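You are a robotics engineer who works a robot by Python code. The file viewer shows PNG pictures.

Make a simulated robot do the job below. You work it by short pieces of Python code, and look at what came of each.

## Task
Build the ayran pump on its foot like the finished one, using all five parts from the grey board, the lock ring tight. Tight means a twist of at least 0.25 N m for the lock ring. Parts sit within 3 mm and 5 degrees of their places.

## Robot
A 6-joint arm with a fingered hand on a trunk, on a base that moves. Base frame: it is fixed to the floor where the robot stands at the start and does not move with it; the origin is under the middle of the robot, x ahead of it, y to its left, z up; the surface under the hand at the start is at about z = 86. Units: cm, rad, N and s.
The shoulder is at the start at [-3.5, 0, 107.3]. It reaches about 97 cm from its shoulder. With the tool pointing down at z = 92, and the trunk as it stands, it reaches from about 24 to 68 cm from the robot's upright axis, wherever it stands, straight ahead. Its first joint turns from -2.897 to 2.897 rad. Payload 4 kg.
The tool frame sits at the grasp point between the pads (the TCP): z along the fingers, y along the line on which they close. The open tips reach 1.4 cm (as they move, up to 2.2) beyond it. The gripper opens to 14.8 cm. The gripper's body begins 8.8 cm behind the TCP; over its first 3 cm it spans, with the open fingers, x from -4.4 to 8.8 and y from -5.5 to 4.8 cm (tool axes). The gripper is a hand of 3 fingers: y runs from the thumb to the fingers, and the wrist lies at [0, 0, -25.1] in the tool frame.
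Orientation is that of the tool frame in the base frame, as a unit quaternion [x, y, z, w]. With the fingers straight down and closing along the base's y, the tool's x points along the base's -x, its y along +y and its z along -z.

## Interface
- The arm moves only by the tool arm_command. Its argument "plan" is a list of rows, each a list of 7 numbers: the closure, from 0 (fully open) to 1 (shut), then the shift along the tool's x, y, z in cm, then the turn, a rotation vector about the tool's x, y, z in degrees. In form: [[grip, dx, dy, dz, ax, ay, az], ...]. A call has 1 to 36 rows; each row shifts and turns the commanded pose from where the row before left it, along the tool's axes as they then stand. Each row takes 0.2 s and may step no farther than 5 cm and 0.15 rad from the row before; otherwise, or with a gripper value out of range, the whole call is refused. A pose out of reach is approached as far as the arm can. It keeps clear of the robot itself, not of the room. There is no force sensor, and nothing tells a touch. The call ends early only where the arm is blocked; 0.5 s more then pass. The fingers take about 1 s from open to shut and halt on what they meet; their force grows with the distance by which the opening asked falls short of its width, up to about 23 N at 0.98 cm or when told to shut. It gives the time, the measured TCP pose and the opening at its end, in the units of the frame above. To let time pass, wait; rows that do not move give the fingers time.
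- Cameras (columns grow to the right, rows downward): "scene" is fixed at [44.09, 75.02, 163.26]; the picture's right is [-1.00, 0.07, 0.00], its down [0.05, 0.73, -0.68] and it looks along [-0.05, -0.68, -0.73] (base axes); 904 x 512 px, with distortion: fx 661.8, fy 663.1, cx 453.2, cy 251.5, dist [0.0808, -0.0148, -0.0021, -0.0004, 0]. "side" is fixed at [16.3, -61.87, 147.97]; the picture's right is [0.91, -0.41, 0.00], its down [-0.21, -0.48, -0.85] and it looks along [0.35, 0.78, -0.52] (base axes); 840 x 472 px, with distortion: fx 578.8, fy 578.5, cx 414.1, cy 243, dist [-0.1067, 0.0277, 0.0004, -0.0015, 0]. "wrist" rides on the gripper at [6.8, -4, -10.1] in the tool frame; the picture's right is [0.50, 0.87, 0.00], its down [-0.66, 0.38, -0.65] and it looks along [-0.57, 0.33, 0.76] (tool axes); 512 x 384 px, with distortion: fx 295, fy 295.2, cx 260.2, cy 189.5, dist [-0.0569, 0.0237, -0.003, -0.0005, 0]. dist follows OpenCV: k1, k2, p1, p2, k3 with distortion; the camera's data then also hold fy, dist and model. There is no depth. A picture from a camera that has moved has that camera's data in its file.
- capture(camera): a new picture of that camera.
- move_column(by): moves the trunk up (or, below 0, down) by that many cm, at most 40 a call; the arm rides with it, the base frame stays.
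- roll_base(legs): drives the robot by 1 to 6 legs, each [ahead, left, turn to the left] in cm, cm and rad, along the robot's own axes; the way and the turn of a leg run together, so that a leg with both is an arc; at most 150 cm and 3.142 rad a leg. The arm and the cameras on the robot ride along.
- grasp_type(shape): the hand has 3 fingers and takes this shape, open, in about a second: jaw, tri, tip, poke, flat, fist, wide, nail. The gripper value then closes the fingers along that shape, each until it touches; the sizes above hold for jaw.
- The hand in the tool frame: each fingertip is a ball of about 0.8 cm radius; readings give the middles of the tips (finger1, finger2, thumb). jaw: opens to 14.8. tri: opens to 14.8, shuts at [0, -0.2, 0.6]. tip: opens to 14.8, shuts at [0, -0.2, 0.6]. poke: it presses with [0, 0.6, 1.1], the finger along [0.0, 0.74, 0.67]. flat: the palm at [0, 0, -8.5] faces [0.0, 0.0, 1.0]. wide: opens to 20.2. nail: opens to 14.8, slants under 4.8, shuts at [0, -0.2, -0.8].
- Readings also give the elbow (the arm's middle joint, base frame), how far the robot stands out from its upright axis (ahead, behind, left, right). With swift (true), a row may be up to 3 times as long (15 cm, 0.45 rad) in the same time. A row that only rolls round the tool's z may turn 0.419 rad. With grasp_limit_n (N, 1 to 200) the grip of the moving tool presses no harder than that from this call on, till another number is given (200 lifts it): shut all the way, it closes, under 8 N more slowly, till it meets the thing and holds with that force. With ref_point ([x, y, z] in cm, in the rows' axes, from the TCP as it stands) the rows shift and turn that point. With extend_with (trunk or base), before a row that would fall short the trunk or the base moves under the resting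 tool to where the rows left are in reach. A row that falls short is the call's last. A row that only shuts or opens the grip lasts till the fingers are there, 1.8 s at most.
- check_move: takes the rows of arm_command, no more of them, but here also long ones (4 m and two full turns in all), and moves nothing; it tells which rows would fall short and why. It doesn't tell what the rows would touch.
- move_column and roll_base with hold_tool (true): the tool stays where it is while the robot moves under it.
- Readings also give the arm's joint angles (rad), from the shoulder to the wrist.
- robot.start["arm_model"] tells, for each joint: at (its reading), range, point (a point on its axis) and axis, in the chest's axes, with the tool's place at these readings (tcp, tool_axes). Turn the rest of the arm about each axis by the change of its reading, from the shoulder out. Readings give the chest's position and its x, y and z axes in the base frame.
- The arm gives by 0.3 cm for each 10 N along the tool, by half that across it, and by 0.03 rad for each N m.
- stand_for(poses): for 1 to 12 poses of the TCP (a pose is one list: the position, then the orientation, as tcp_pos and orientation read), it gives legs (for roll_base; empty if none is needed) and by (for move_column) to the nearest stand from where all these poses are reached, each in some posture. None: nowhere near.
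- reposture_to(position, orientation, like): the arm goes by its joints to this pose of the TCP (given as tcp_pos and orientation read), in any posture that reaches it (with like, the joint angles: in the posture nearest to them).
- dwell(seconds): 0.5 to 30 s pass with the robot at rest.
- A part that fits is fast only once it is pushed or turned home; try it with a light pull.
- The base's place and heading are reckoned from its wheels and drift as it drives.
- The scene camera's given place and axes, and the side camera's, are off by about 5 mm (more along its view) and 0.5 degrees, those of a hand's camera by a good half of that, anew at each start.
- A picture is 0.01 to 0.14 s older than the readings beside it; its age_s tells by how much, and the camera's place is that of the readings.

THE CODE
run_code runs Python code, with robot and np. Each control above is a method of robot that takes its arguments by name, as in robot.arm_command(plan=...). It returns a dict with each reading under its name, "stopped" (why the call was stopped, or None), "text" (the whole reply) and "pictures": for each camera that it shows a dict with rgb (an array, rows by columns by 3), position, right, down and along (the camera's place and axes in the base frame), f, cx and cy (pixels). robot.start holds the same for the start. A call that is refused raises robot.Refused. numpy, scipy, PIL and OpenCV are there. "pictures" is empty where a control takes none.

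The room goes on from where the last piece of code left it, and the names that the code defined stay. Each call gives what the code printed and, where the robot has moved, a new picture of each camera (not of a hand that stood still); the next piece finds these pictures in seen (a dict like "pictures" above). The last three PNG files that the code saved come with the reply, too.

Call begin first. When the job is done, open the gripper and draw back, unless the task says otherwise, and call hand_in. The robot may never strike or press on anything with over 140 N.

Request:
begin()

```text
The code runs in /workdir/runs/start0.
clock: 0.0
tcp_pos: [40.41, -12.43, 109.8]
orientation: [0.0, 1.0, 0.001, 0.0]
width: 14.79
shape: jaw
fingertips: [[7.15, 4.04, 0.6], [-7.14, 4.07, 0.6], [-0.03, -8.2, 0.54]]
joint angles: [0.311, 0.056, 0.0, 1.703, 0.054, 1.222, -1.895]
elbow: [8.28, -1.49, 143.01]
trunk travel left (down, up): [-22.5, 9.2]
robot x, y, heading: [-0.09, 0.13, 0.001]
stands out: [48.7, 30.2, 34.8, 26.0]
chest position: [-6.6, 0.04, 107.81]
chest axes: [[0.9857, 0.0, -0.1686], [0.0, 1.0, 0.0], [0.1686, 0.0, 0.9857]]
at 0 s; pictures: scene, wrist, side
```

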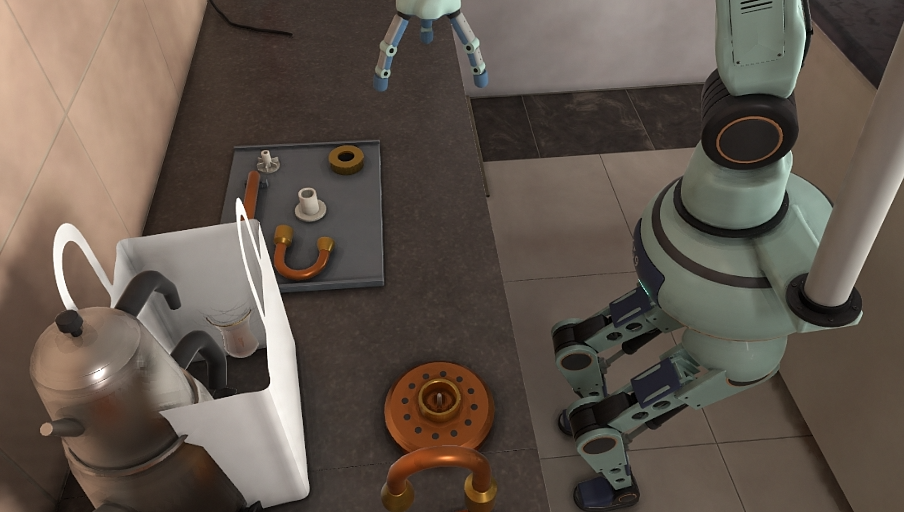

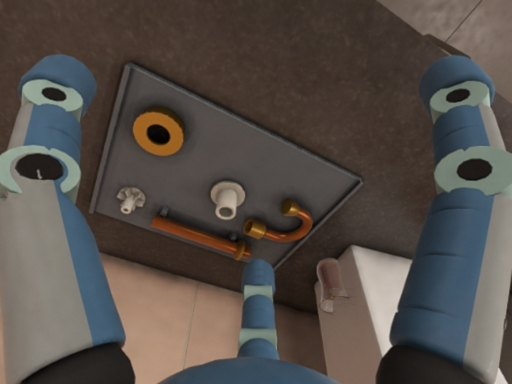

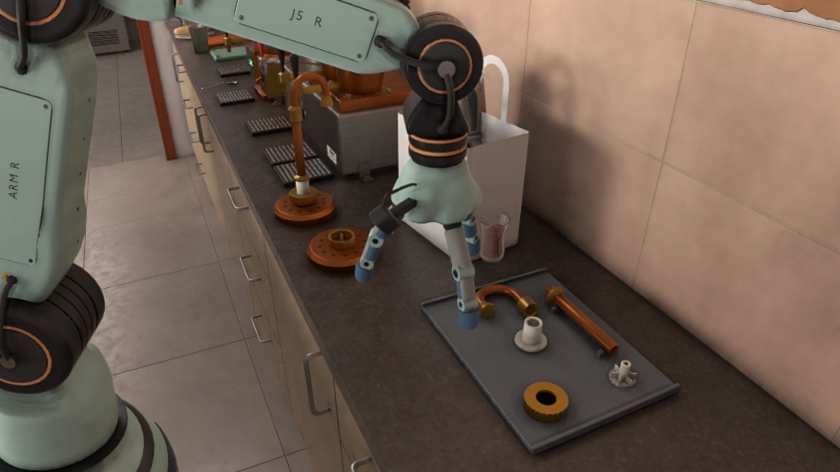

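```python
from PIL import Image
import cv2, json
print(robot.start.keys())
print(robot.start['arm_model'])
P=robot.start['pictures']
for k,v in P.items():
    print(k,{kk:vv for kk,vv in v.items() if kk!='rgb'})
def crop(im,box,s,name):
    I=Image.fromarray(im).crop(box); I=I.resize((I.width*s,I.height*s),Image.LANCZOS); I.save(name)
crop(P['side']['rgb'],(240,50,400,290),5,'a.png')
crop(P['side']['rgb'],(410,250,690,460),4,'b.png')
crop(P['scene']['rgb'],(210,130,400,300),6,'c.png')
```

```text
dict_keys(['stopped', 'text', 'clock', 'tcp_pos', 'orientation', 'width', 'shape', 'fingertips', 'joint angles', 'elbow', 'trunk travel left (down, up)', 'robot x, y, heading', 'stands out', 'chest position', 'chest axes', 'pictures', 'arm_model'])
{'at': [0.31032, 0.05585, 0.0, 1.70292, 0.0548, 1.22138, -1.89578], 'range': [[-2.86234, 2.86234], [-1.46608, 2.05949], [0.0, 0.0], [0.03491, 2.56563], [-2.86234, 2.86234], [-2.00713, 2.00713], [-3.00197, 3.00197]], 'point': [[3.0, 0.0, -16.75], [3.0, 0.0, 0.0], [3.6, -0.19, 11.21], [8.61, -1.8, 37.17], [19.63, -5.33, 38.84], [41.61, -12.38, 34.44], [42.8, -12.38, 27.54]], 'axis': [[0.0, 0.0, -1.0], [0.3053, 0.9523, 0.0], [0.0, 0.0, 0.0], [0.3053, 0.9523, 0.0], [0.9355, -0.2999, -0.187], [0.3146, 0.9477, 0.0539], [0.1689, 0.0, -0.9856]], 'slides': [False, False, False, False, False, False, False], 'tcp': [45.85, -12.38, 9.73], 'tool_axes': [[-0.9856, -0.0001, -0.1689], [-0.0001, 1.0, -0.0001], [0.1689, 0.0, -0.9856]]}
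scene {'position': array([ 44.09,  75.02, 163.26]), 'right': array([-0.9973,  0.0732,  0.    ]), 'down': array([ 0.0538,  0.7324, -0.6787]), 'along': array([-0.0497, -0.6769, -0.7344]), 'f': 661.8, 'cx': 453.2, 'cy': 251.5, 'fy': 663.1, 'dist': array([ 0.0808, -0.0148, -0.0021, -0.0004,  0.    ]), 'model': 'radial', 'age_s': 0.062}
wrist {'position': array([ 33.6 , -16.38, 119.72]), 'right': array([-4.996e-01,  8.663e-01,  5.000e-04]), 'down': array([0.6545, 0.3771, 0.6552]), 'along': array([ 0.5674,  0.3276, -0.7555]), 'f': 295.0, 'cx': 260.2, 'cy': 189.5, 'fy': 295.2, 'dist': array([-0.0569,  0.0237, -0.003 , -0.0005,  0.    ]), 'model': 'radial', 'age_s': 0.039}
side {'position': array([ 16.3 , -61.87, 147.97]), 'right': array([ 0.9139, -0.4059,  0.    ]), 'down': array([-0.2128, -0.4792, -0.8515]), 'along': array([ 0.3456,  0.7782, -0.5243]), 'f': 578.8, 'cx': 414.1, 'cy': 243.0, 'fy': 578.5, 'dist': array([-0.1067,  0.0277,  0.0004, -0.0015,  0.    ]), 'model': 'radial', 'age_s': 0.06}
at 0 s; pictures: a.png, b.png, c.png
```

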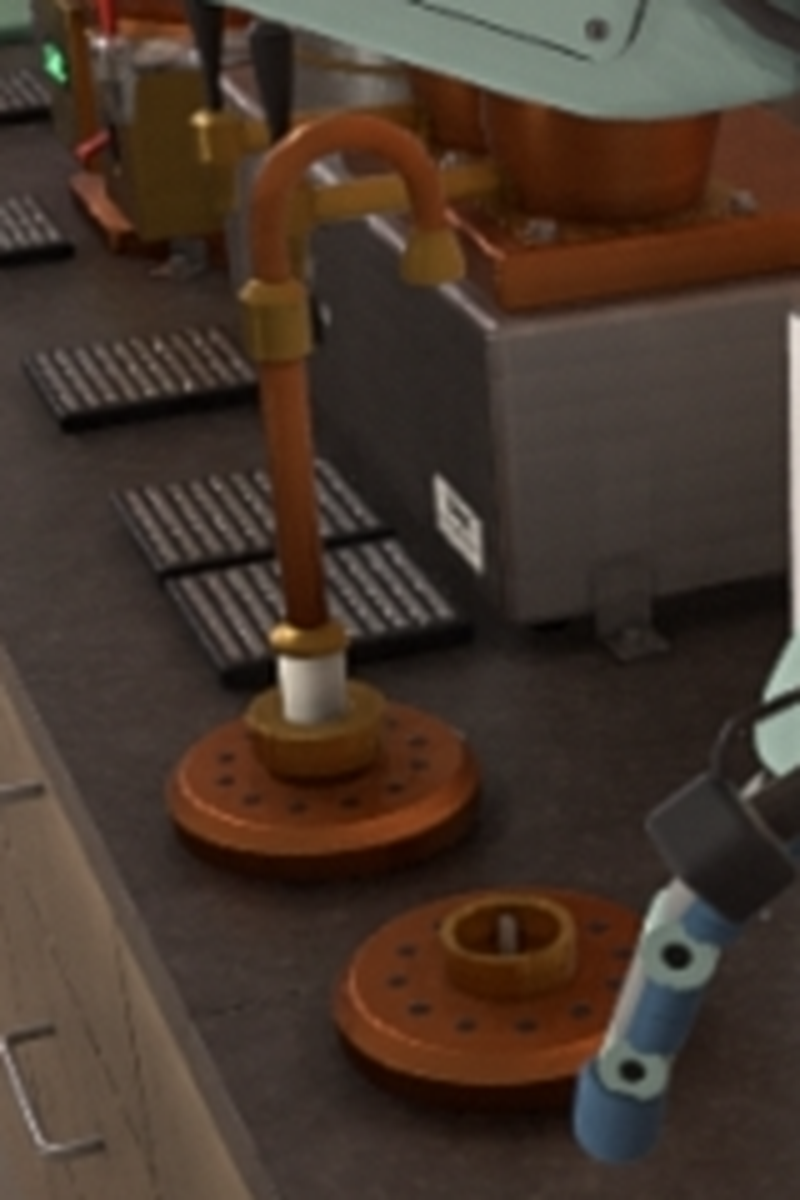

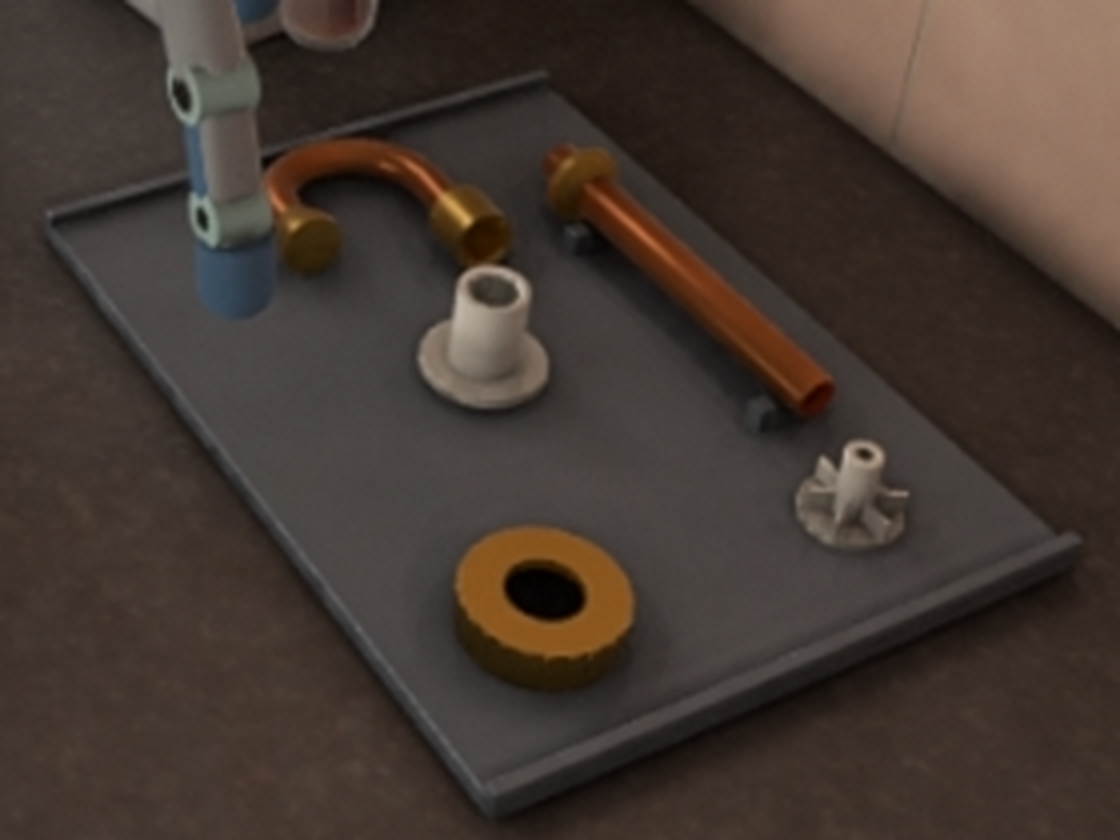

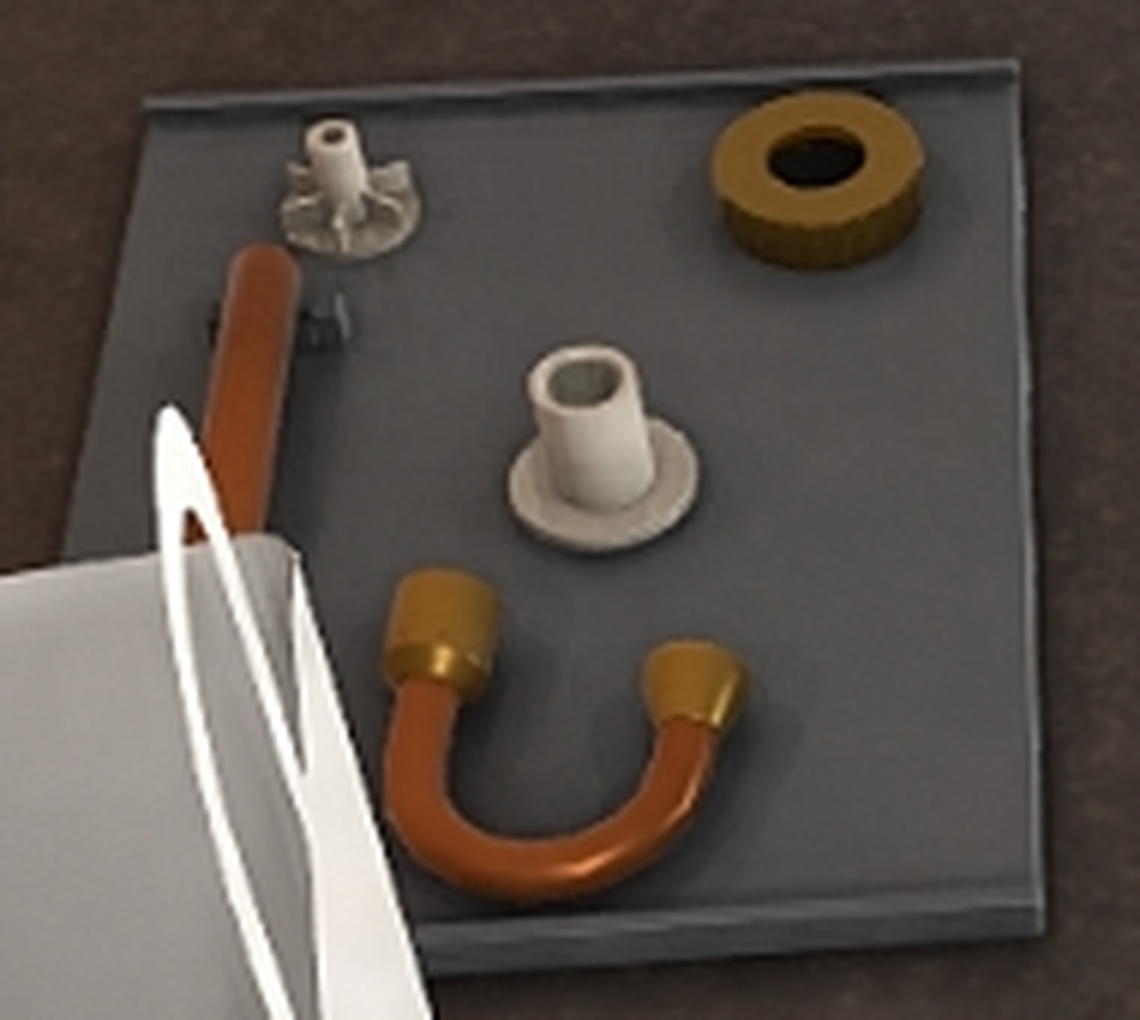

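```python
from scipy.spatial.transform import Rotation as Rot
from scipy.optimize import least_squares
def K(c): return np.array([[c['f'],0,c['cx']],[0,c['fy'],c['cy']],[0,0,1.]])
def Rc(c):
    M=np.array([c['right'],c['down'],c['along']]).T
    u,s,vt=np.linalg.svd(M); return u@vt
def ray(c,u,v):
    p=cv2.undistortPointsIter(np.array([[[u,v]]],float),K(c),np.array(c['dist']),None,None,(3,50,1e-9))[0,0]
    d=Rc(c)@np.array([p[0],p[1],1.]); return np.array(c['position'],float),d/np.linalg.norm(d)
def onz(c,u,v,z):
    o,d=ray(c,u,v); return o+d*(z-o[2])/d[2]
def proj(c,X):
    X=np.atleast_2d(np.array(X,float)); Y=(X-c['position'])@Rc(c)
    p,_=cv2.projectPoints(Y,np.zeros(3),np.zeros(3),K(c),np.array(c['dist'])); return p[:,0,:]
def tri(obs):
    A=np.zeros((3,3));b=np.zeros(3);rs=[]
    for c,u,v in obs:
        o,d=ray(c,u,v); M=np.eye(3)-np.outer(d,d);A+=M;b+=M@o;rs.append((o,M))
    X=np.linalg.solve(A,b); return X.round(2),[round(float(np.linalg.norm(M@(X-o))),2) for o,M in rs]
sc,sd,wr=P['scene'],P['side'],P['wrist']
def B(x,y): return (410+x/4-.5,250+y/4-.5)
def C(x,y): return (210+x/6-.5,130+y/6-.5)
def A_(x,y): return (240+x/5-.5,50+y/5-.5)
print('ring top',tri([(sd,*B(545,590)),(sc,*C(817,157)),(wr,158,133)]))
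print('cover top',tri([(sd,*B(492,290)),(sc,*C(583,381)),(wr,226,212)]))
print('imp top',tri([(sd,*B(863,454)),(sc,*C(332,133)),(wr,126,209)]))
print('foot top',tri([(sd,*A_(508,928)),(sc,439,396)]))
print('board corner',tri([(sd,*B(490,795)),(sc,*C(1018,63)),(wr,128,64)]))
print('board corner',tri([(sd,*B(1078,540)),(sc,*C(145,100)),(wr,91,211)]))
print('board corner',tri([(sd,*B(48,215)),(sc,*C(1043,908)),(wr,363,181)]))
print('riser end',tri([(sd,*B(815,397)),(sc,*C(266,265)),(wr,154,221)]))
print('nozzle',tri([(sd,*A_(433,265)),(sc,397,497)]))
print('socket',tri([(sd,*A_(275,300)),(sc,480,486)]))
crop(P['scene']['rgb'],(360,340,520,512),6,'a.png')
crop(P['wrist']['rgb'],(80,50,380,290),4,'b.png')
```

```text
ring top (array([ 55.9 , -18.06,  88.34]), [0.16, 0.44, 0.31])
cover top (array([61.47, -5.9 , 90.87]), [0.2, 0.37, 0.18])
imp top (array([ 69.66, -18.34,  89.58]), [0.21, 0.47, 0.28])
foot top (array([42.61, 32.11, 90.34]), [0.1, 0.1])
board corner (array([ 50.08, -23.72,  87.04]), [0.18, 0.49, 0.32])
board corner (array([ 76.25, -23.44,  86.97]), [0.19, 0.54, 0.36])
board corner (array([49.65,  9.99, 86.95]), [0.07, 0.22, 0.22])
riser end (array([ 71.3 , -14.02,  88.4 ]), [0.26, 0.43, 0.19])
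nozzle (array([ 47.06,  52.66, 110.21]), [0.06, 0.06])
socket (array([ 40.22,  52.12, 109.85]), [0.02, 0.02])
at 0 s; pictures: a.png, b.png
```

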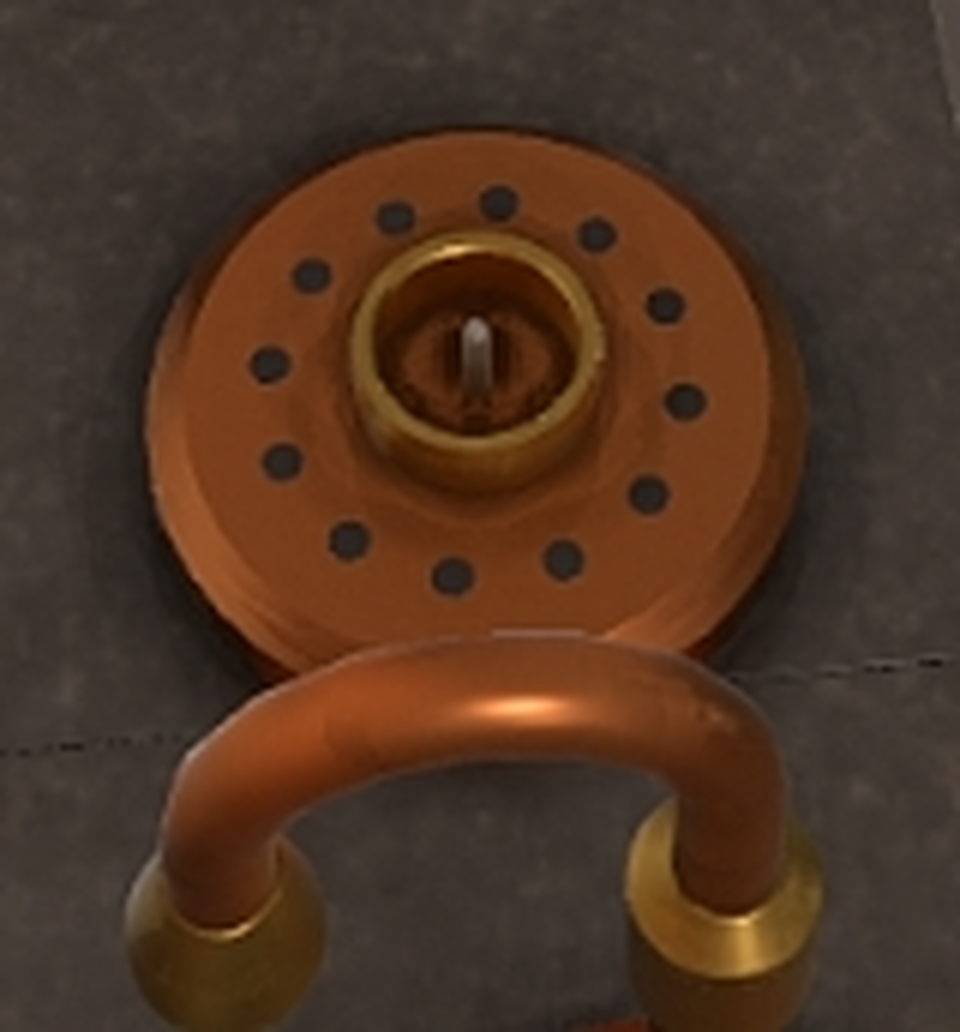

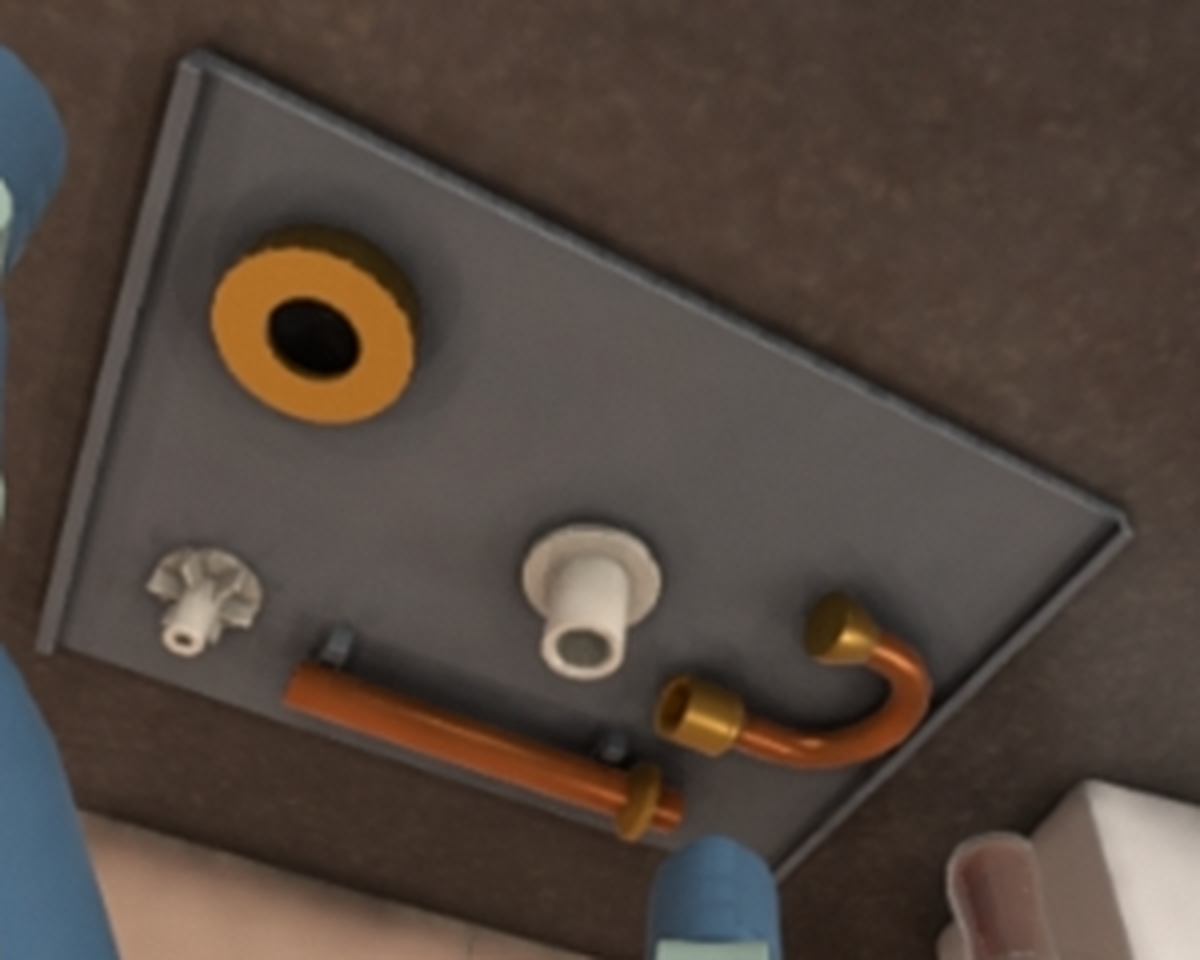

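```python
crop(P['side']['rgb'],(380,40,560,280),4,'a.png')
crop(P['scene']['rgb'],(20,180,330,512),3,'b.png')
print('counter edge',onz(sc,470,97,86),onz(sc,541,500,86),onz(sd,372,470,86),onz(sd,225,200,86))
print('wall',onz(sd,838,445,86),onz(sd,540,212,86))
print('glass base',onz(sd,492,257,86), onz(sc,240,348,86))
print('bag corner top',tri([(sd,529,131),(sc,118,241)]))
print('bag bottom', onz(sc,309,497,86), onz(sd,518,244,86))
qd=[0,1,0,0]
for p in [(69.7,-18.3,89),(71.3,-5,88.4),(42.6,32.1,92),(61.5,-6,90)]:
    r=robot.stand_for(poses=[list(p)+qd]); print(p,r['text'])
```

```text
counter edge [ 32.39656338 -38.05451478  86.        ] [31.50005869 44.04638196 86.        ] [ 30.17315269 -17.6106278   86.        ] [24.36381425 65.79505284 86.        ]
wall [ 88.70008358 -41.28632802  86.        ] [88.47460275 30.77510923 86.        ]
glass base [69.03782878 19.07316457 86.        ] [69.73809991 19.84485871 86.        ]
bag corner top (array([ 76.73,  21.85, 110.07]), [0.03, 0.03])
bag bottom [58.59399118 41.63955032 86.        ] [76.41049954 21.12988691 86.        ]
(69.7, -18.3, 89) legs: None
by: None
(71.3, -5, 88.4) legs: None
by: None
(42.6, 32.1, 92) legs: []
by: 0.0
(61.5, -6, 90) legs: []
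by: 0.0
at 0 s; pictures: scene, wrist, side, a.png, b.png
```

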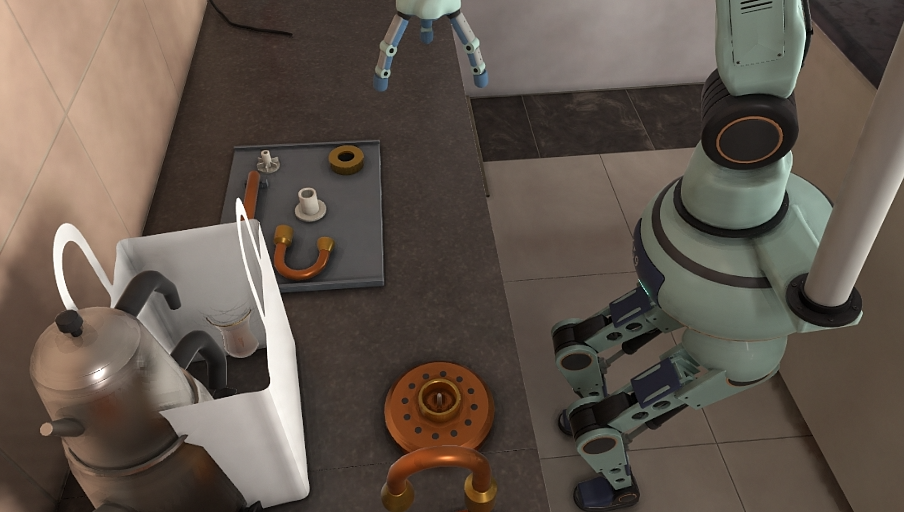

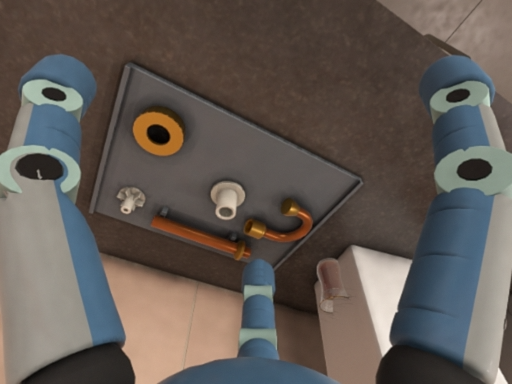

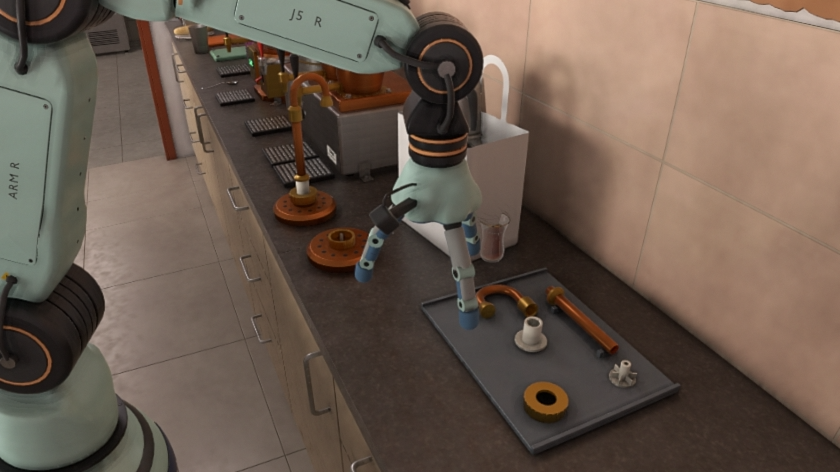

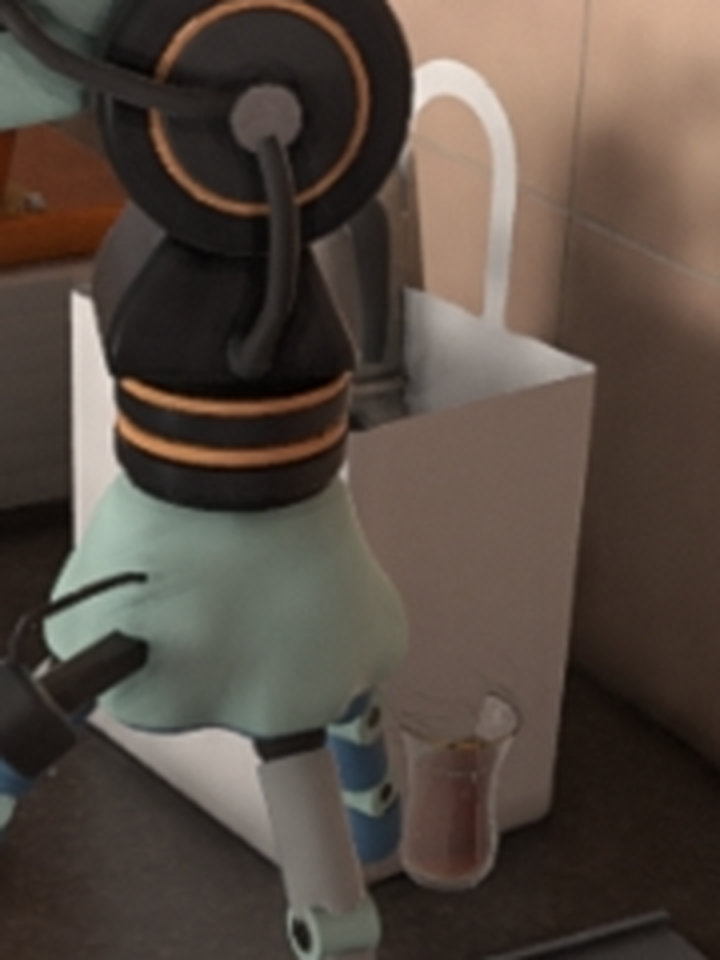

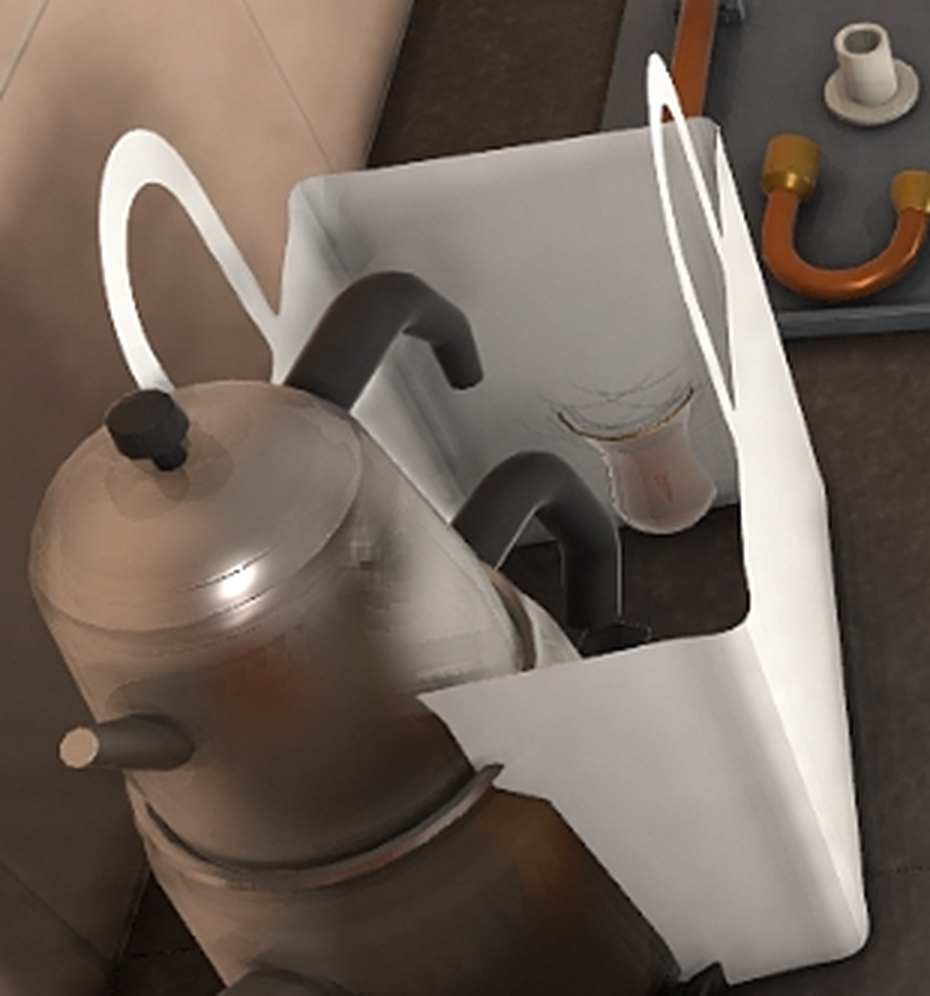

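```python
from scipy.spatial.transform import Slerp
S={'r':robot.start,'p':np.array(robot.start['tcp_pos'],float),'R':Rot.from_quat(robot.start['orientation']),'g':0.0}
RD=Rot.from_quat([0,1,0,0])
def Rz(a): return Rot.from_euler('z',a,degrees=True)
def Rx(a): return Rot.from_euler('x',a,degrees=True)
def Ry(a): return Rot.from_euler('y',a,degrees=True)
def down(yaw): return Rz(yaw)*RD
def mkrows(p0,R0,p1,R1,g,step=3.0,astep=7.0,n=None):
    p0=np.array(p0,float);p1=np.array(p1,float)
    rv=(R0.inv()*R1).as_rotvec(degrees=True)
    if n is None: n=max(1,int(np.ceil(max(np.linalg.norm(p1-p0)/step,np.linalg.norm(rv)/astep)-1e-6)))
    rows=[];R=R0
    for i in range(n):
        d=R.inv().apply((p1-p0)/n); rows.append([float(g)]+[float(x) for x in d]+[float(x) for x in rv/n]); R=R*Rot.from_rotvec(rv/n,degrees=True)
    return rows
def chk(p,R,p0=None,R0=None):
    rows=mkrows(S['p'],S['R'],p,R,S['g'],n=1)
    r=robot.check_move(plan=rows); return r['text']
for p in [(69.7,-18.3,89),(71.3,-5,88.4),(69.7,-18.3,95),(42.6,32.1,92),(42.6,32.1,118)]:
    print(p,chk(p,RD))
print(onz(sc,555,335,30),onz(sc,575,500,0),onz(sc,560,420,0))
```

```text
(69.7, -18.3, 89) would fall short: row 1 (row 1: the arm is stretched; short by 4.3 cm and 0.0 rad; no clear posture reaches the last pose from here; it does with the base 10.0 cm ahead and 0.0 to the left; it does with the tool turned by [0.0, -0.524, 0.0] rad about the base axes; with extend_with the robot looks for a place from which the rows are in reach)
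fingertips at the last pose, as now bent (base frame): [[62.6, -14.2, 88.2], [76.8, -14.2, 88.3], [69.7, -26.5, 88.3]]
(71.3, -5, 88.4) would fall short: row 1 (row 1: the arm is stretched; short by 3.6 cm and 0.0 rad; no clear posture reaches the last pose from here; it does with the base 10.0 cm ahead and 0.0 to the left; it does with the tool turned by [0.0, -0.524, 0.0] rad about the base axes; with extend_with the robot looks for a place from which the rows are in reach)
fingertips at the last pose, as now bent (base frame): [[64.2, -0.9, 87.6], [78.4, -0.9, 87.6], [71.3, -13.2, 87.7]]
(69.7, -18.3, 95) would fall short: row 1 (row 1: the arm is stretched; short by 5.0 cm and 0.0 rad; no clear posture reaches the last pose from here; it does with the base 10.0 cm ahead and 0.0 to the left; it does with the tool turned by [0.0, -0.524, 0.0] rad about the base axes; with extend_with the robot looks for a place from which the rows are in reach)
fingertips at the last pose, as now bent (base frame): [[62.6, -14.2, 94.2], [76.8, -14.2, 94.3], [69.7, -26.5, 94.3]]
(42.6, 32.1, 92) every row is in reach
fingertips at the last pose, as now bent (base frame): [[35.5, 36.2, 91.1], [49.7, 36.2, 91.1], [42.6, 23.9, 91.2]]
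(42.6, 32.1, 118) every row is in reach
fingertips at the last pose, as now bent (base frame): [[35.5, 36.3, 117.1], [49.7, 36.3, 117.1], [42.6, 24.0, 117.2]]
[ 12.23045993 -18.2307709   30.        ] [ 9.11337381 10.11836473  0.        ] [  8.74729682 -11.47655155   0.        ]
at 0 s; pictures: scene, wrist, side
```

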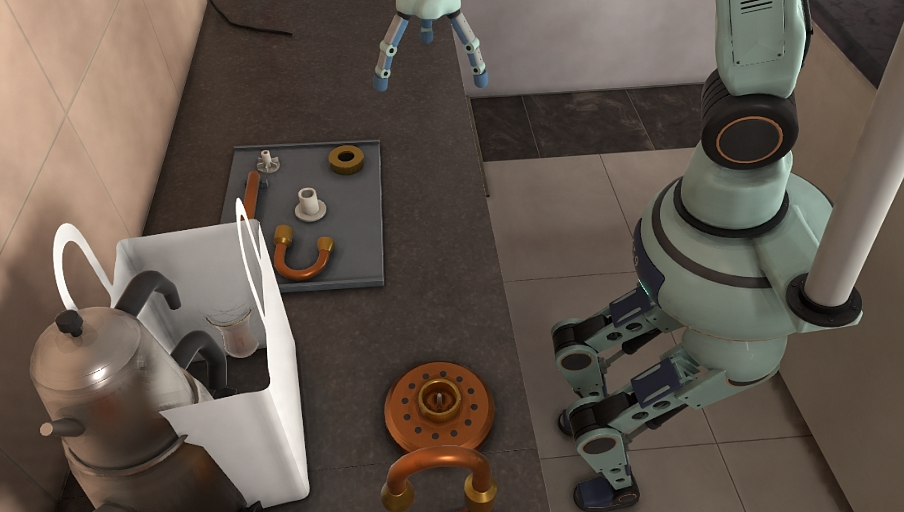

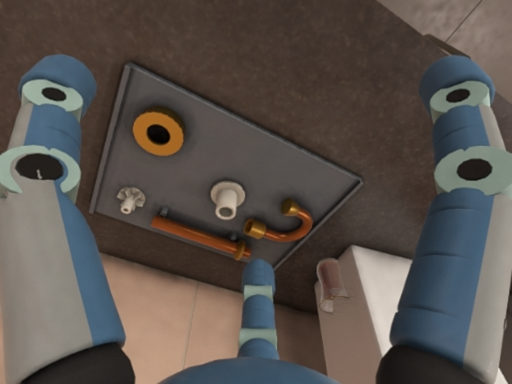

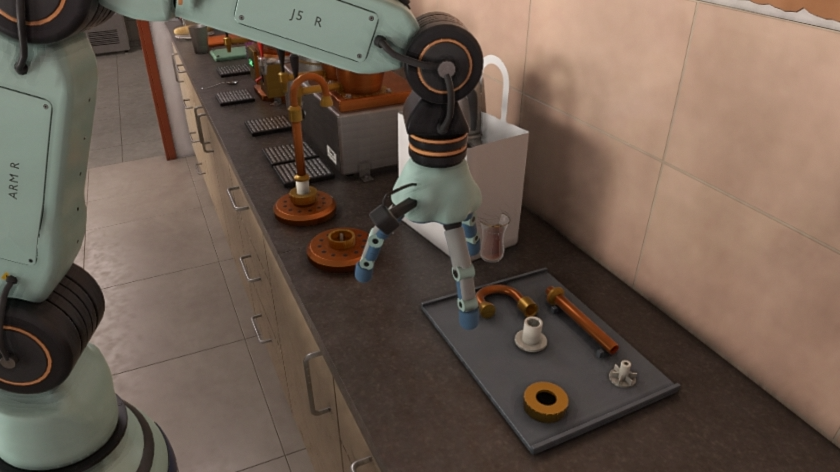

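```python
AM=robot.start['arm_model']
q0=np.array(AM['at']);pts=np.array(AM['point']);axs=np.array(AM['axis']);rng=np.array(AM['range'])
def orth(M):
    u,s,vt=np.linalg.svd(M);return u@vt
T0R=orth(np.array(AM['tool_axes']).T);T0p=np.array(AM['tcp'])
idx=[0,1,3,4,5,6]
def fk(q,cp,cR,full=False):
    R=np.eye(3);t=np.zeros(3);J=[]
    for i in idx:
        a=axs[i]/np.linalg.norm(axs[i]);Ri=Rot.from_rotvec(a*(q[i]-q0[i])).as_matrix()
        J.append(cp+cR@(R@pts[i]+t))
        ti=pts[i]-Ri@pts[i]; t=R@ti+t;R=R@Ri
    p=cp+cR@(R@T0p+t);Ro=cR@R@T0R
    return (p,Ro,J) if full else (p,Ro)
def chest(r): return np.array(r['chest position'],float),orth(np.array(r['chest axes']).T)
def ik(p,R,cp,cR,seed=None,tries=12):
    sols=[];rs=np.random.RandomState(0);Rm=R.as_matrix()
    for k in range(tries if seed is None else 1):
        s=np.array(seed)[idx] if seed is not None else np.array([-np.arctan2(p[1]-cp[1],p[0]-cp[0]),0.4,1.5,rs.uniform(-2.8,2.8),rs.uniform(-1.9,1.9),rs.uniform(-2.9,2.9)])
        def f(x):
            q=np.zeros(7);q[idx]=x;pp,RR=fk(q,cp,cR)
            return np.r_[pp-p,30*Rot.from_matrix(RR.T@Rm).as_rotvec()]
        o=least_squares(f,np.clip(s,rng[idx,0]+1e-3,rng[idx,1]-1e-3),bounds=(rng[idx,0],rng[idx,1]),max_nfev=40)
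        q=np.zeros(7);q[idx]=o.x
        if seed is not None: return q,np.sqrt(2*o.cost)
        if o.cost<1e-3 and not any(np.abs(q-z).max()<0.05 for z in sols): sols.append(q)
    return sols
def horiz(az,up=1):
    z=np.array([np.cos(np.radians(az)),np.sin(np.radians(az)),0]);x=np.array([0,0,up*1.]);return Rot.from_matrix(np.array([x,np.cross(z,x),z]).T)
cp0,cR0=chest(robot.start)
print(fk(robot.start['joint angles'],cp0,cR0))
np.set_printoptions(precision=2,suppress=True,linewidth=170)
for off in [(9,0),(9.5,7)]:
    cp=cp0+[off[0],off[1],0];print('stand',off)
    for nm,p,R in [('imp',(69.7,-18.3,89),down(0)),('imp hi',(69.7,-18.3,96),down(0)),('riser',(71.3,-5,88.4),down(90)),('spout',(65.5,0,88),down(-90)),('foot',(42.6,32.1,91),down(0)),
        ('h0',(42.6,32.1,102),horiz(0)),('h40',(42.6,32.1,102),horiz(40)),('h90',(42.6,32.1,102),horiz(90)),('h-40',(42.6,32.1,110),horiz(-40))]:
        print(nm,ik(np.array(p),R,cp,cR0,tries=8))
```

```text
(array([ 40.20270746, -12.38180024, 109.6624283 ]), array([[-9.99999147e-01,  1.08057832e-03, -7.34269429e-04],
       [ 1.08101929e-03,  9.99999235e-01, -6.00427998e-04],
       [ 7.33620058e-04, -6.01221245e-04, -9.99999550e-01]]))
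stand (9, 0)
imp [array([ 0.29,  0.84,  0.  ,  0.97,  0.05,  1.17, -1.87])]
imp hi [array([ 0.29,  0.78,  0.  ,  0.89,  0.05,  1.31, -1.87])]
riser []
spout [array([ 0.  ,  0.65,  0.  ,  1.38,  0.  ,  0.95, -0.  ])]
foot [array([-0.74,  0.4 ,  0.  ,  1.83, -0.16,  0.79, -0.73])]
h0 [array([-1.19,  0.56,  0.  ,  2.36,  1.16, -1.65,  1.36]), array([-1.19,  0.56,  0.  ,  2.36, -1.98,  1.65, -1.78])]
h40 []
h90 [array([-0.18,  0.49,  0.  ,  2.24,  1.74,  1.5 , -1.34]), array([-0.18,  0.49,  0.  ,  2.24, -1.4 , -1.5 ,  1.8 ])]
h-40 [array([-1.23,  0.62,  0.  ,  1.77,  1.75, -1.91,  0.93]), array([-1.23,  0.62,  0.  ,  1.77, -1.39,  1.91, -2.21])]
stand (9.5, 7)
imp [array([ 0.39,  0.92,  0.  ,  0.82,  0.07,  1.24, -1.98])]
imp hi [array([ 0.4 ,  0.87,  0.  ,  0.72,  0.07,  1.39, -1.97])]
riser [array([0.19, 0.83, 0.  , 1.  , 0.03, 1.14, 2.94])]
spout [array([ 0.12,  0.65,  0.  ,  1.38,  0.03,  0.94, -0.13])]
foot [array([-0.62,  0.29,  0.  ,  2.  , -0.15,  0.72, -0.84])]
h0 [array([-1.11,  0.51,  0.  ,  2.56,  1.1 , -1.71,  1.5 ]), array([-1.11,  0.51,  0.  ,  2.56, -2.04,  1.71, -1.64])]
h40 []
h90 [array([ 0.  ,  0.48,  0.  ,  2.28,  1.57,  1.57, -1.35]), array([ 0.  ,  0.48,  0.  ,  2.28, -1.57, -1.57,  1.79])]
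h-40 [array([-1.18,  0.49,  0.  ,  2.02,  1.75, -1.86,  1.05]), array([-1.18,  0.49,  0.  ,  2.02, -1.39,  1.86, -2.09])]
at 0 s; pictures: none, as the robot has not moved
```

```python
def upd(r,sync=False):
    S['r']=r
    if sync: S['p']=np.array(r['tcp_pos'],float);S['R']=Rot.from_quat(r['orientation'])
    return r
r=upd(robot.roll_base(legs=[[9,6,0]]),True)
print(r['text'])
```

```text
clock: 1.7
tcp_pos: [49.25, -6.71, 109.6]
orientation: [0.0, 1.0, 0.001, 0.0]
width: 14.79
shape: jaw
fingertips: [[7.15, 4.04, 0.6], [-7.14, 4.07, 0.6], [-0.03, -8.2, 0.54]]
joint angles: [0.311, 0.056, 0.0, 1.703, 0.054, 1.222, -1.895]
elbow: [16.95, 4.12, 143.15]
trunk travel left (down, up): [-22.5, 9.2]
robot x, y, heading: [9.04, 5.45, -0.002]
stands out: [48.6, 30.3, 34.8, 26.0]
chest position: [2.44, 5.67, 107.71]
chest axes: [[0.9857, 0.0002, -0.1683], [-0.0002, 1.0, 0.0001], [0.1683, -0.0001, 0.9857]]
at 2 s; pictures: scene, wrist, side
```

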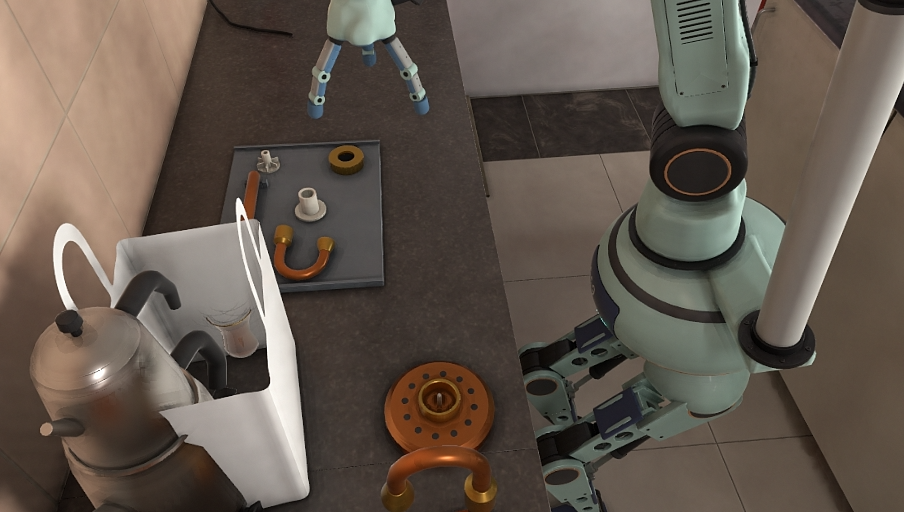

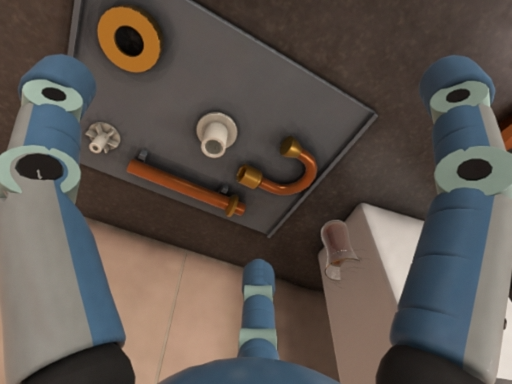

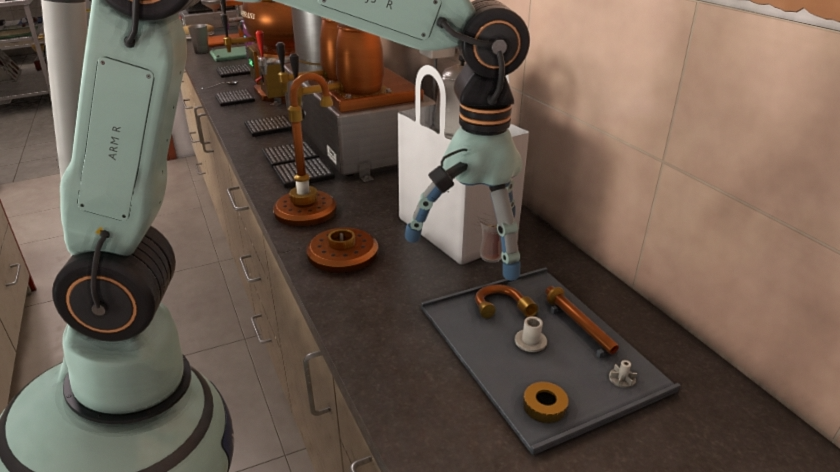

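```python
LOG=[]
def meas(r=None):
    r=r or S['r']; return np.array(r['tcp_pos'],float),Rot.from_quat(r['orientation'])
def run(rows,**kw):
    r=None
    for i in range(0,len(rows),36):
        ch=rows[i:i+36]
        r=robot.arm_command(plan=ch,**kw); S['r']=r
        if r['stopped']:
            print('STOPPED',r['stopped']); upd(r,True); S['g']=ch[-1][0]; return r
        for row in ch:
            S['p']=S['p']+S['R'].apply(row[1:4]); S['R']=S['R']*Rot.from_rotvec(row[4:7],degrees=True); S['g']=row[0]
    return r
def stat(tag=''):
    r=S['r'];p,R=meas()
    print(tag,'tcp',p,'err',p-S['p'],'rot err(base,deg)',(R*S['R'].inv()).as_rotvec(degrees=True),'w',r['width'],'q',np.array(r['joint angles']),'t',r['clock'])
def go(p=None,R=None,g=None,step=3.0,astep=7.0,hold=0,quiet=False,**kw):
    p=S['p'] if p is None else np.array(p,float);R=S['R'] if R is None else R;g=S['g'] if g is None else g
    rows=mkrows(S['p'],S['R'],p,R,g,step,astep)+[[float(g),0,0,0,0,0,0]]*hold
    r=run(rows,**kw)
    if not quiet: stat()
    return r
def snap(cam='wrist',tag=''):
    r=robot.capture(camera=cam); c=r['pictures'][cam]
    if 'tcp_pos' in r: S['r']=r
    c=dict(c);c['tcp'],c['R']=meas();c['tag']=tag;c['tips']=S['r']['fingertips'];c['q']=S['r']['joint angles'];c['cmd']=(S['p'].copy(),S['R']);c['cam']=cam
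    LOG.append(c);return c
def big(c,name,s=2,box=None):
    im=c['rgb'] if isinstance(c,dict) else c
    if box is None: box=(0,0,im.shape[1],im.shape[0])
    crop(im,box,s,name)
c=snap(tag='board0')
go([42.6,15,110],RD)
go([41.6,31.5,100],RD)
c=snap(tag='foot0');big(c,'a.png',2)
print(robot.capture(camera='wrist')['text'])
print({k:v for k,v in c.items() if k!='rgb'})
```

```text
tcp [ 42.62  15.13 109.83] err [ 0.02  0.13 -0.17] rot err(base,deg) [-0.23 -0.11 -0.  ] w 14.79 q [-0.29 -0.13  0.    1.93 -0.06  1.18 -1.27] t 3.8
 tcp [41.63 31.38 99.85] err [ 0.03 -0.12 -0.15] rot err(base,deg) [-0.11  0.    0.  ] w 14.79 q [-0.67  0.15  0.    1.91 -0.13  0.95 -0.84] t 5.7
taken
{'position': array([ 34.7 ,  27.53, 109.99]), 'right': array([-0.5 ,  0.87, -0.  ]), 'down': array([0.66, 0.38, 0.65]), 'along': array([ 0.57,  0.33, -0.76]), 'f': 295.0, 'cx': 260.2, 'cy': 189.5, 'fy': 295.2, 'dist': array([-0.06,  0.02, -0.  , -0.  ,  0.  ]), 'model': 'radial', 'age_s': 0.024, 'tcp': array([41.63, 31.38, 99.85]), 'R': Rotation.from_matrix(array([[-1.,  0.,  0.],
                            [ 0.,  1., -0.],
                            [-0., -0., -1.]])), 'tag': 'foot0', 'tips': [[7.15, 4.04, 0.6], [-7.14, 4.07, 0.6], [-0.03, -8.2, 0.54]], 'q': [-0.667, 0.152, 0.0, 1.911, -0.131, 0.951, -0.836], 'cmd': (array([ 41.6,  31.5, 100. ]), Rotation.from_matrix(array([[-1.,  0.,  0.],
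                            [ 0.,  1.,  0.],
                            [ 0.,  0., -1.]]))), 'cam': 'wrist'}
at 6 s; pictures: scene, wrist, side, a.png
```

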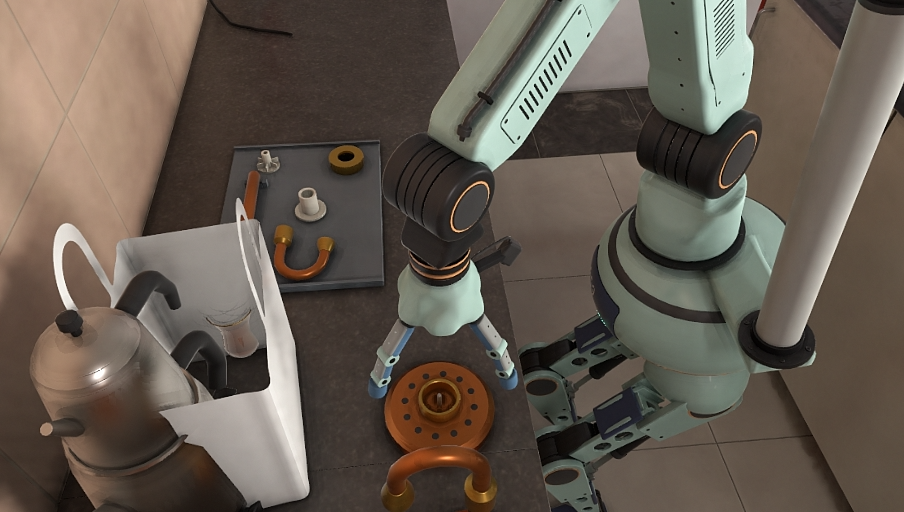

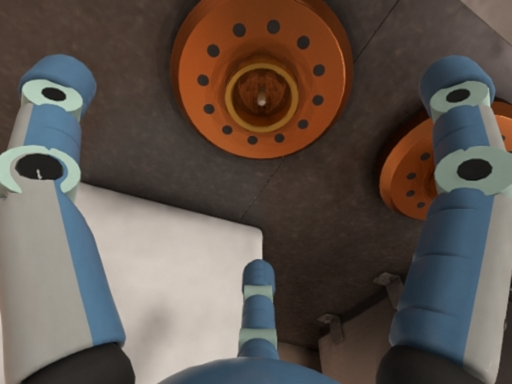

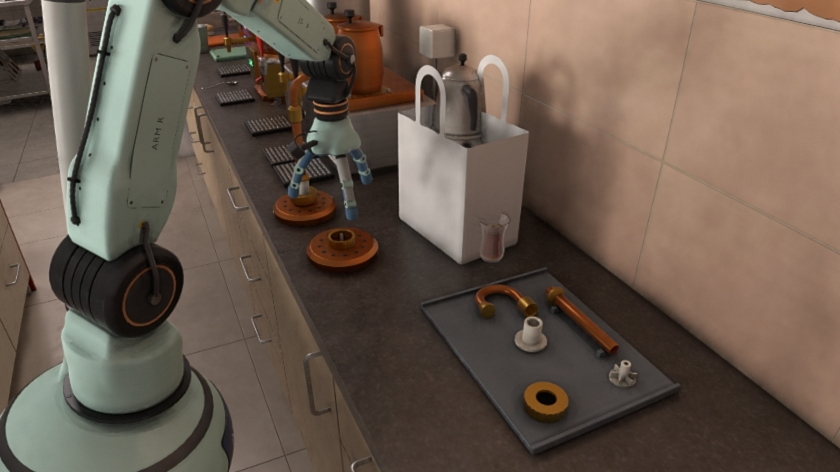

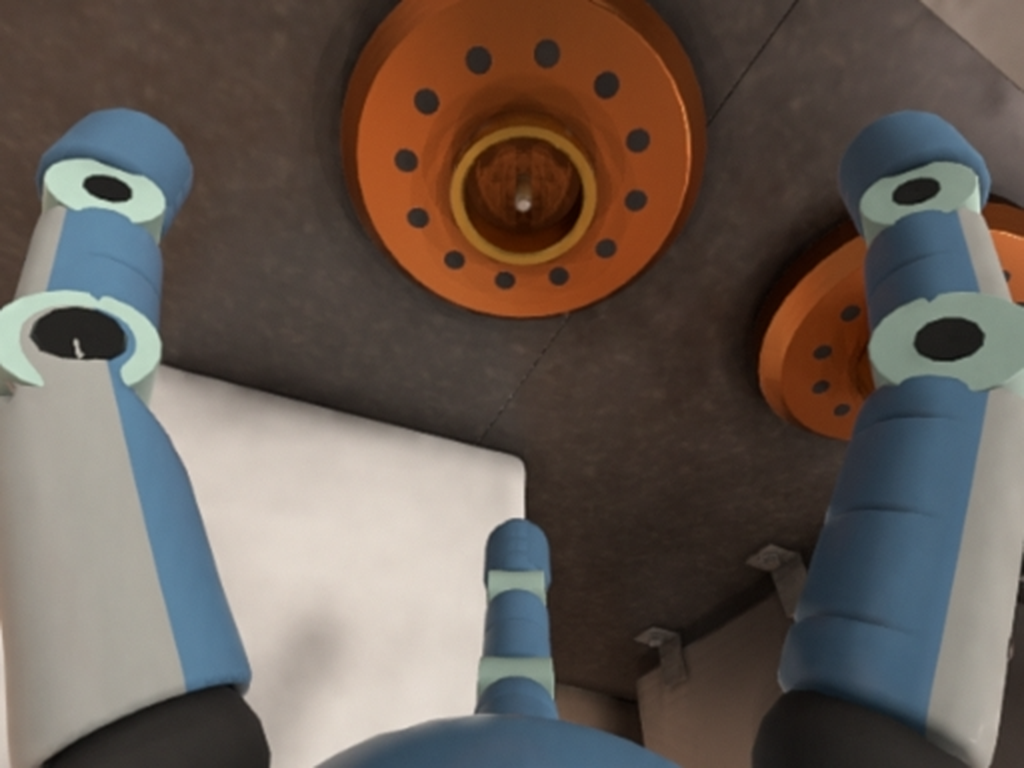

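```python
cal=[c]
for yaw,p in [(0,(42.5,32,95)),(45,(42,31,97)),(90,(42.5,32,95)),(90,(42.5,28,101)),(0,(38,30,96)),(-45,(42.5,32,95)),(-90,(42.5,32,95)),(-90,(42.5,32,101)),(-135,(43,32,97)),(-180,(42.5,32,95)),(-180,(43,32,101))]:
    go(p,down(yaw),hold=1)
    cal.append(snap(tag='cal'))
def sheet(ims,name,cols=4,s=1):
    ims=[i['rgb'] if isinstance(i,dict) else i for i in ims]
    h,w=ims[0].shape[:2];rows=(len(ims)+cols-1)//cols
    o=np.zeros((rows*h,cols*w,3),np.uint8)
    for k,i in enumerate(ims): o[k//cols*h:k//cols*h+h,k%cols*w:k%cols*w+w]=i
    I=Image.fromarray(o)
    if s!=1: I=I.resize((int(I.width*s),int(I.height*s)),Image.LANCZOS)
    I.save(name)
sheet(cal,'a.png',4)
```

```text
tcp [42.45 32.15 94.57] err [-0.05  0.15 -0.43] rot err(base,deg) [0. 0. 0.] w 14.79 q [-0.65  0.25  0.    1.93 -0.14  0.83 -0.83] t 6.7
 tcp [41.95 31.23 96.95] err [-0.05  0.23 -0.05] rot err(base,deg) [-0.11 -0.04  0.28] w 14.79 q [-0.65  0.19  0.    1.94 -0.14  0.87 -1.63] t 8.4
 tcp [42.43 32.05 95.02] err [-0.07  0.05  0.02] rot err(base,deg) [-0.24  0.08  0.  ] w 14.79 q [-0.65  0.25  0.    1.93 -0.14  0.84 -2.4 ] t 10.4
 tcp [ 42.5   28.12 101.1 ] err [0.   0.12 0.1 ] rot err(base,deg) [-0.16  0.   -0.16] w 14.79 q [-0.59  0.1   0.    1.93 -0.12  0.97 -2.49] t 11.6
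 tcp [37.97 30.11 95.87] err [-0.03  0.11 -0.13] rot err(base,deg) [-0.34 -0.   -0.11] w 14.79 q [-0.69  0.13  0.    2.08 -0.15  0.81 -0.78] t 14.6
 tcp [42.47 32.16 95.08] err [-0.03  0.16  0.08] rot err(base,deg) [-0.23  0.34  0.08] w 14.79 q [-0.65  0.25  0.    1.92 -0.14  0.85 -0.05] t 16.4
 tcp [42.43 32.16 95.08] err [-0.07  0.16  0.08] rot err(base,deg) [-0.16 -0.    0.16] w 14.79 q [-0.65  0.25  0.    1.93 -0.14  0.84  0.74] t 18.1
 tcp [ 42.44  32.22 101.12] err [-0.06  0.22  0.12] rot err(base,deg) [-0.24  0.08  0.32] w 14.79 q [-0.67  0.16  0.    1.85 -0.13  1.    0.72] t 19.1
 tcp [43.02 32.1  97.09] err [0.02 0.1  0.09] rot err(base,deg) [-0.36 -0.03 -0.23] w 14.79 q [-0.65  0.23  0.    1.89 -0.14  0.9   1.52] t 20.8
 tcp [42.65 32.12 95.1 ] err [0.15 0.12 0.1 ] rot err(base,deg) [-0.34 -0.11 -0.  ] w 14.79 q [-0.65  0.25  0.    1.93 -0.14  0.84  2.32] t 22.8
 tcp [ 42.96  32.05 100.93] err [-0.04  0.05 -0.07] rot err(base,deg) [-0.34 -0.11  0.11] w 14.79 q [-0.66  0.17  0.    1.84 -0.13  1.    2.29] t 24.1
at 24 s; pictures: scene, wrist, side
```

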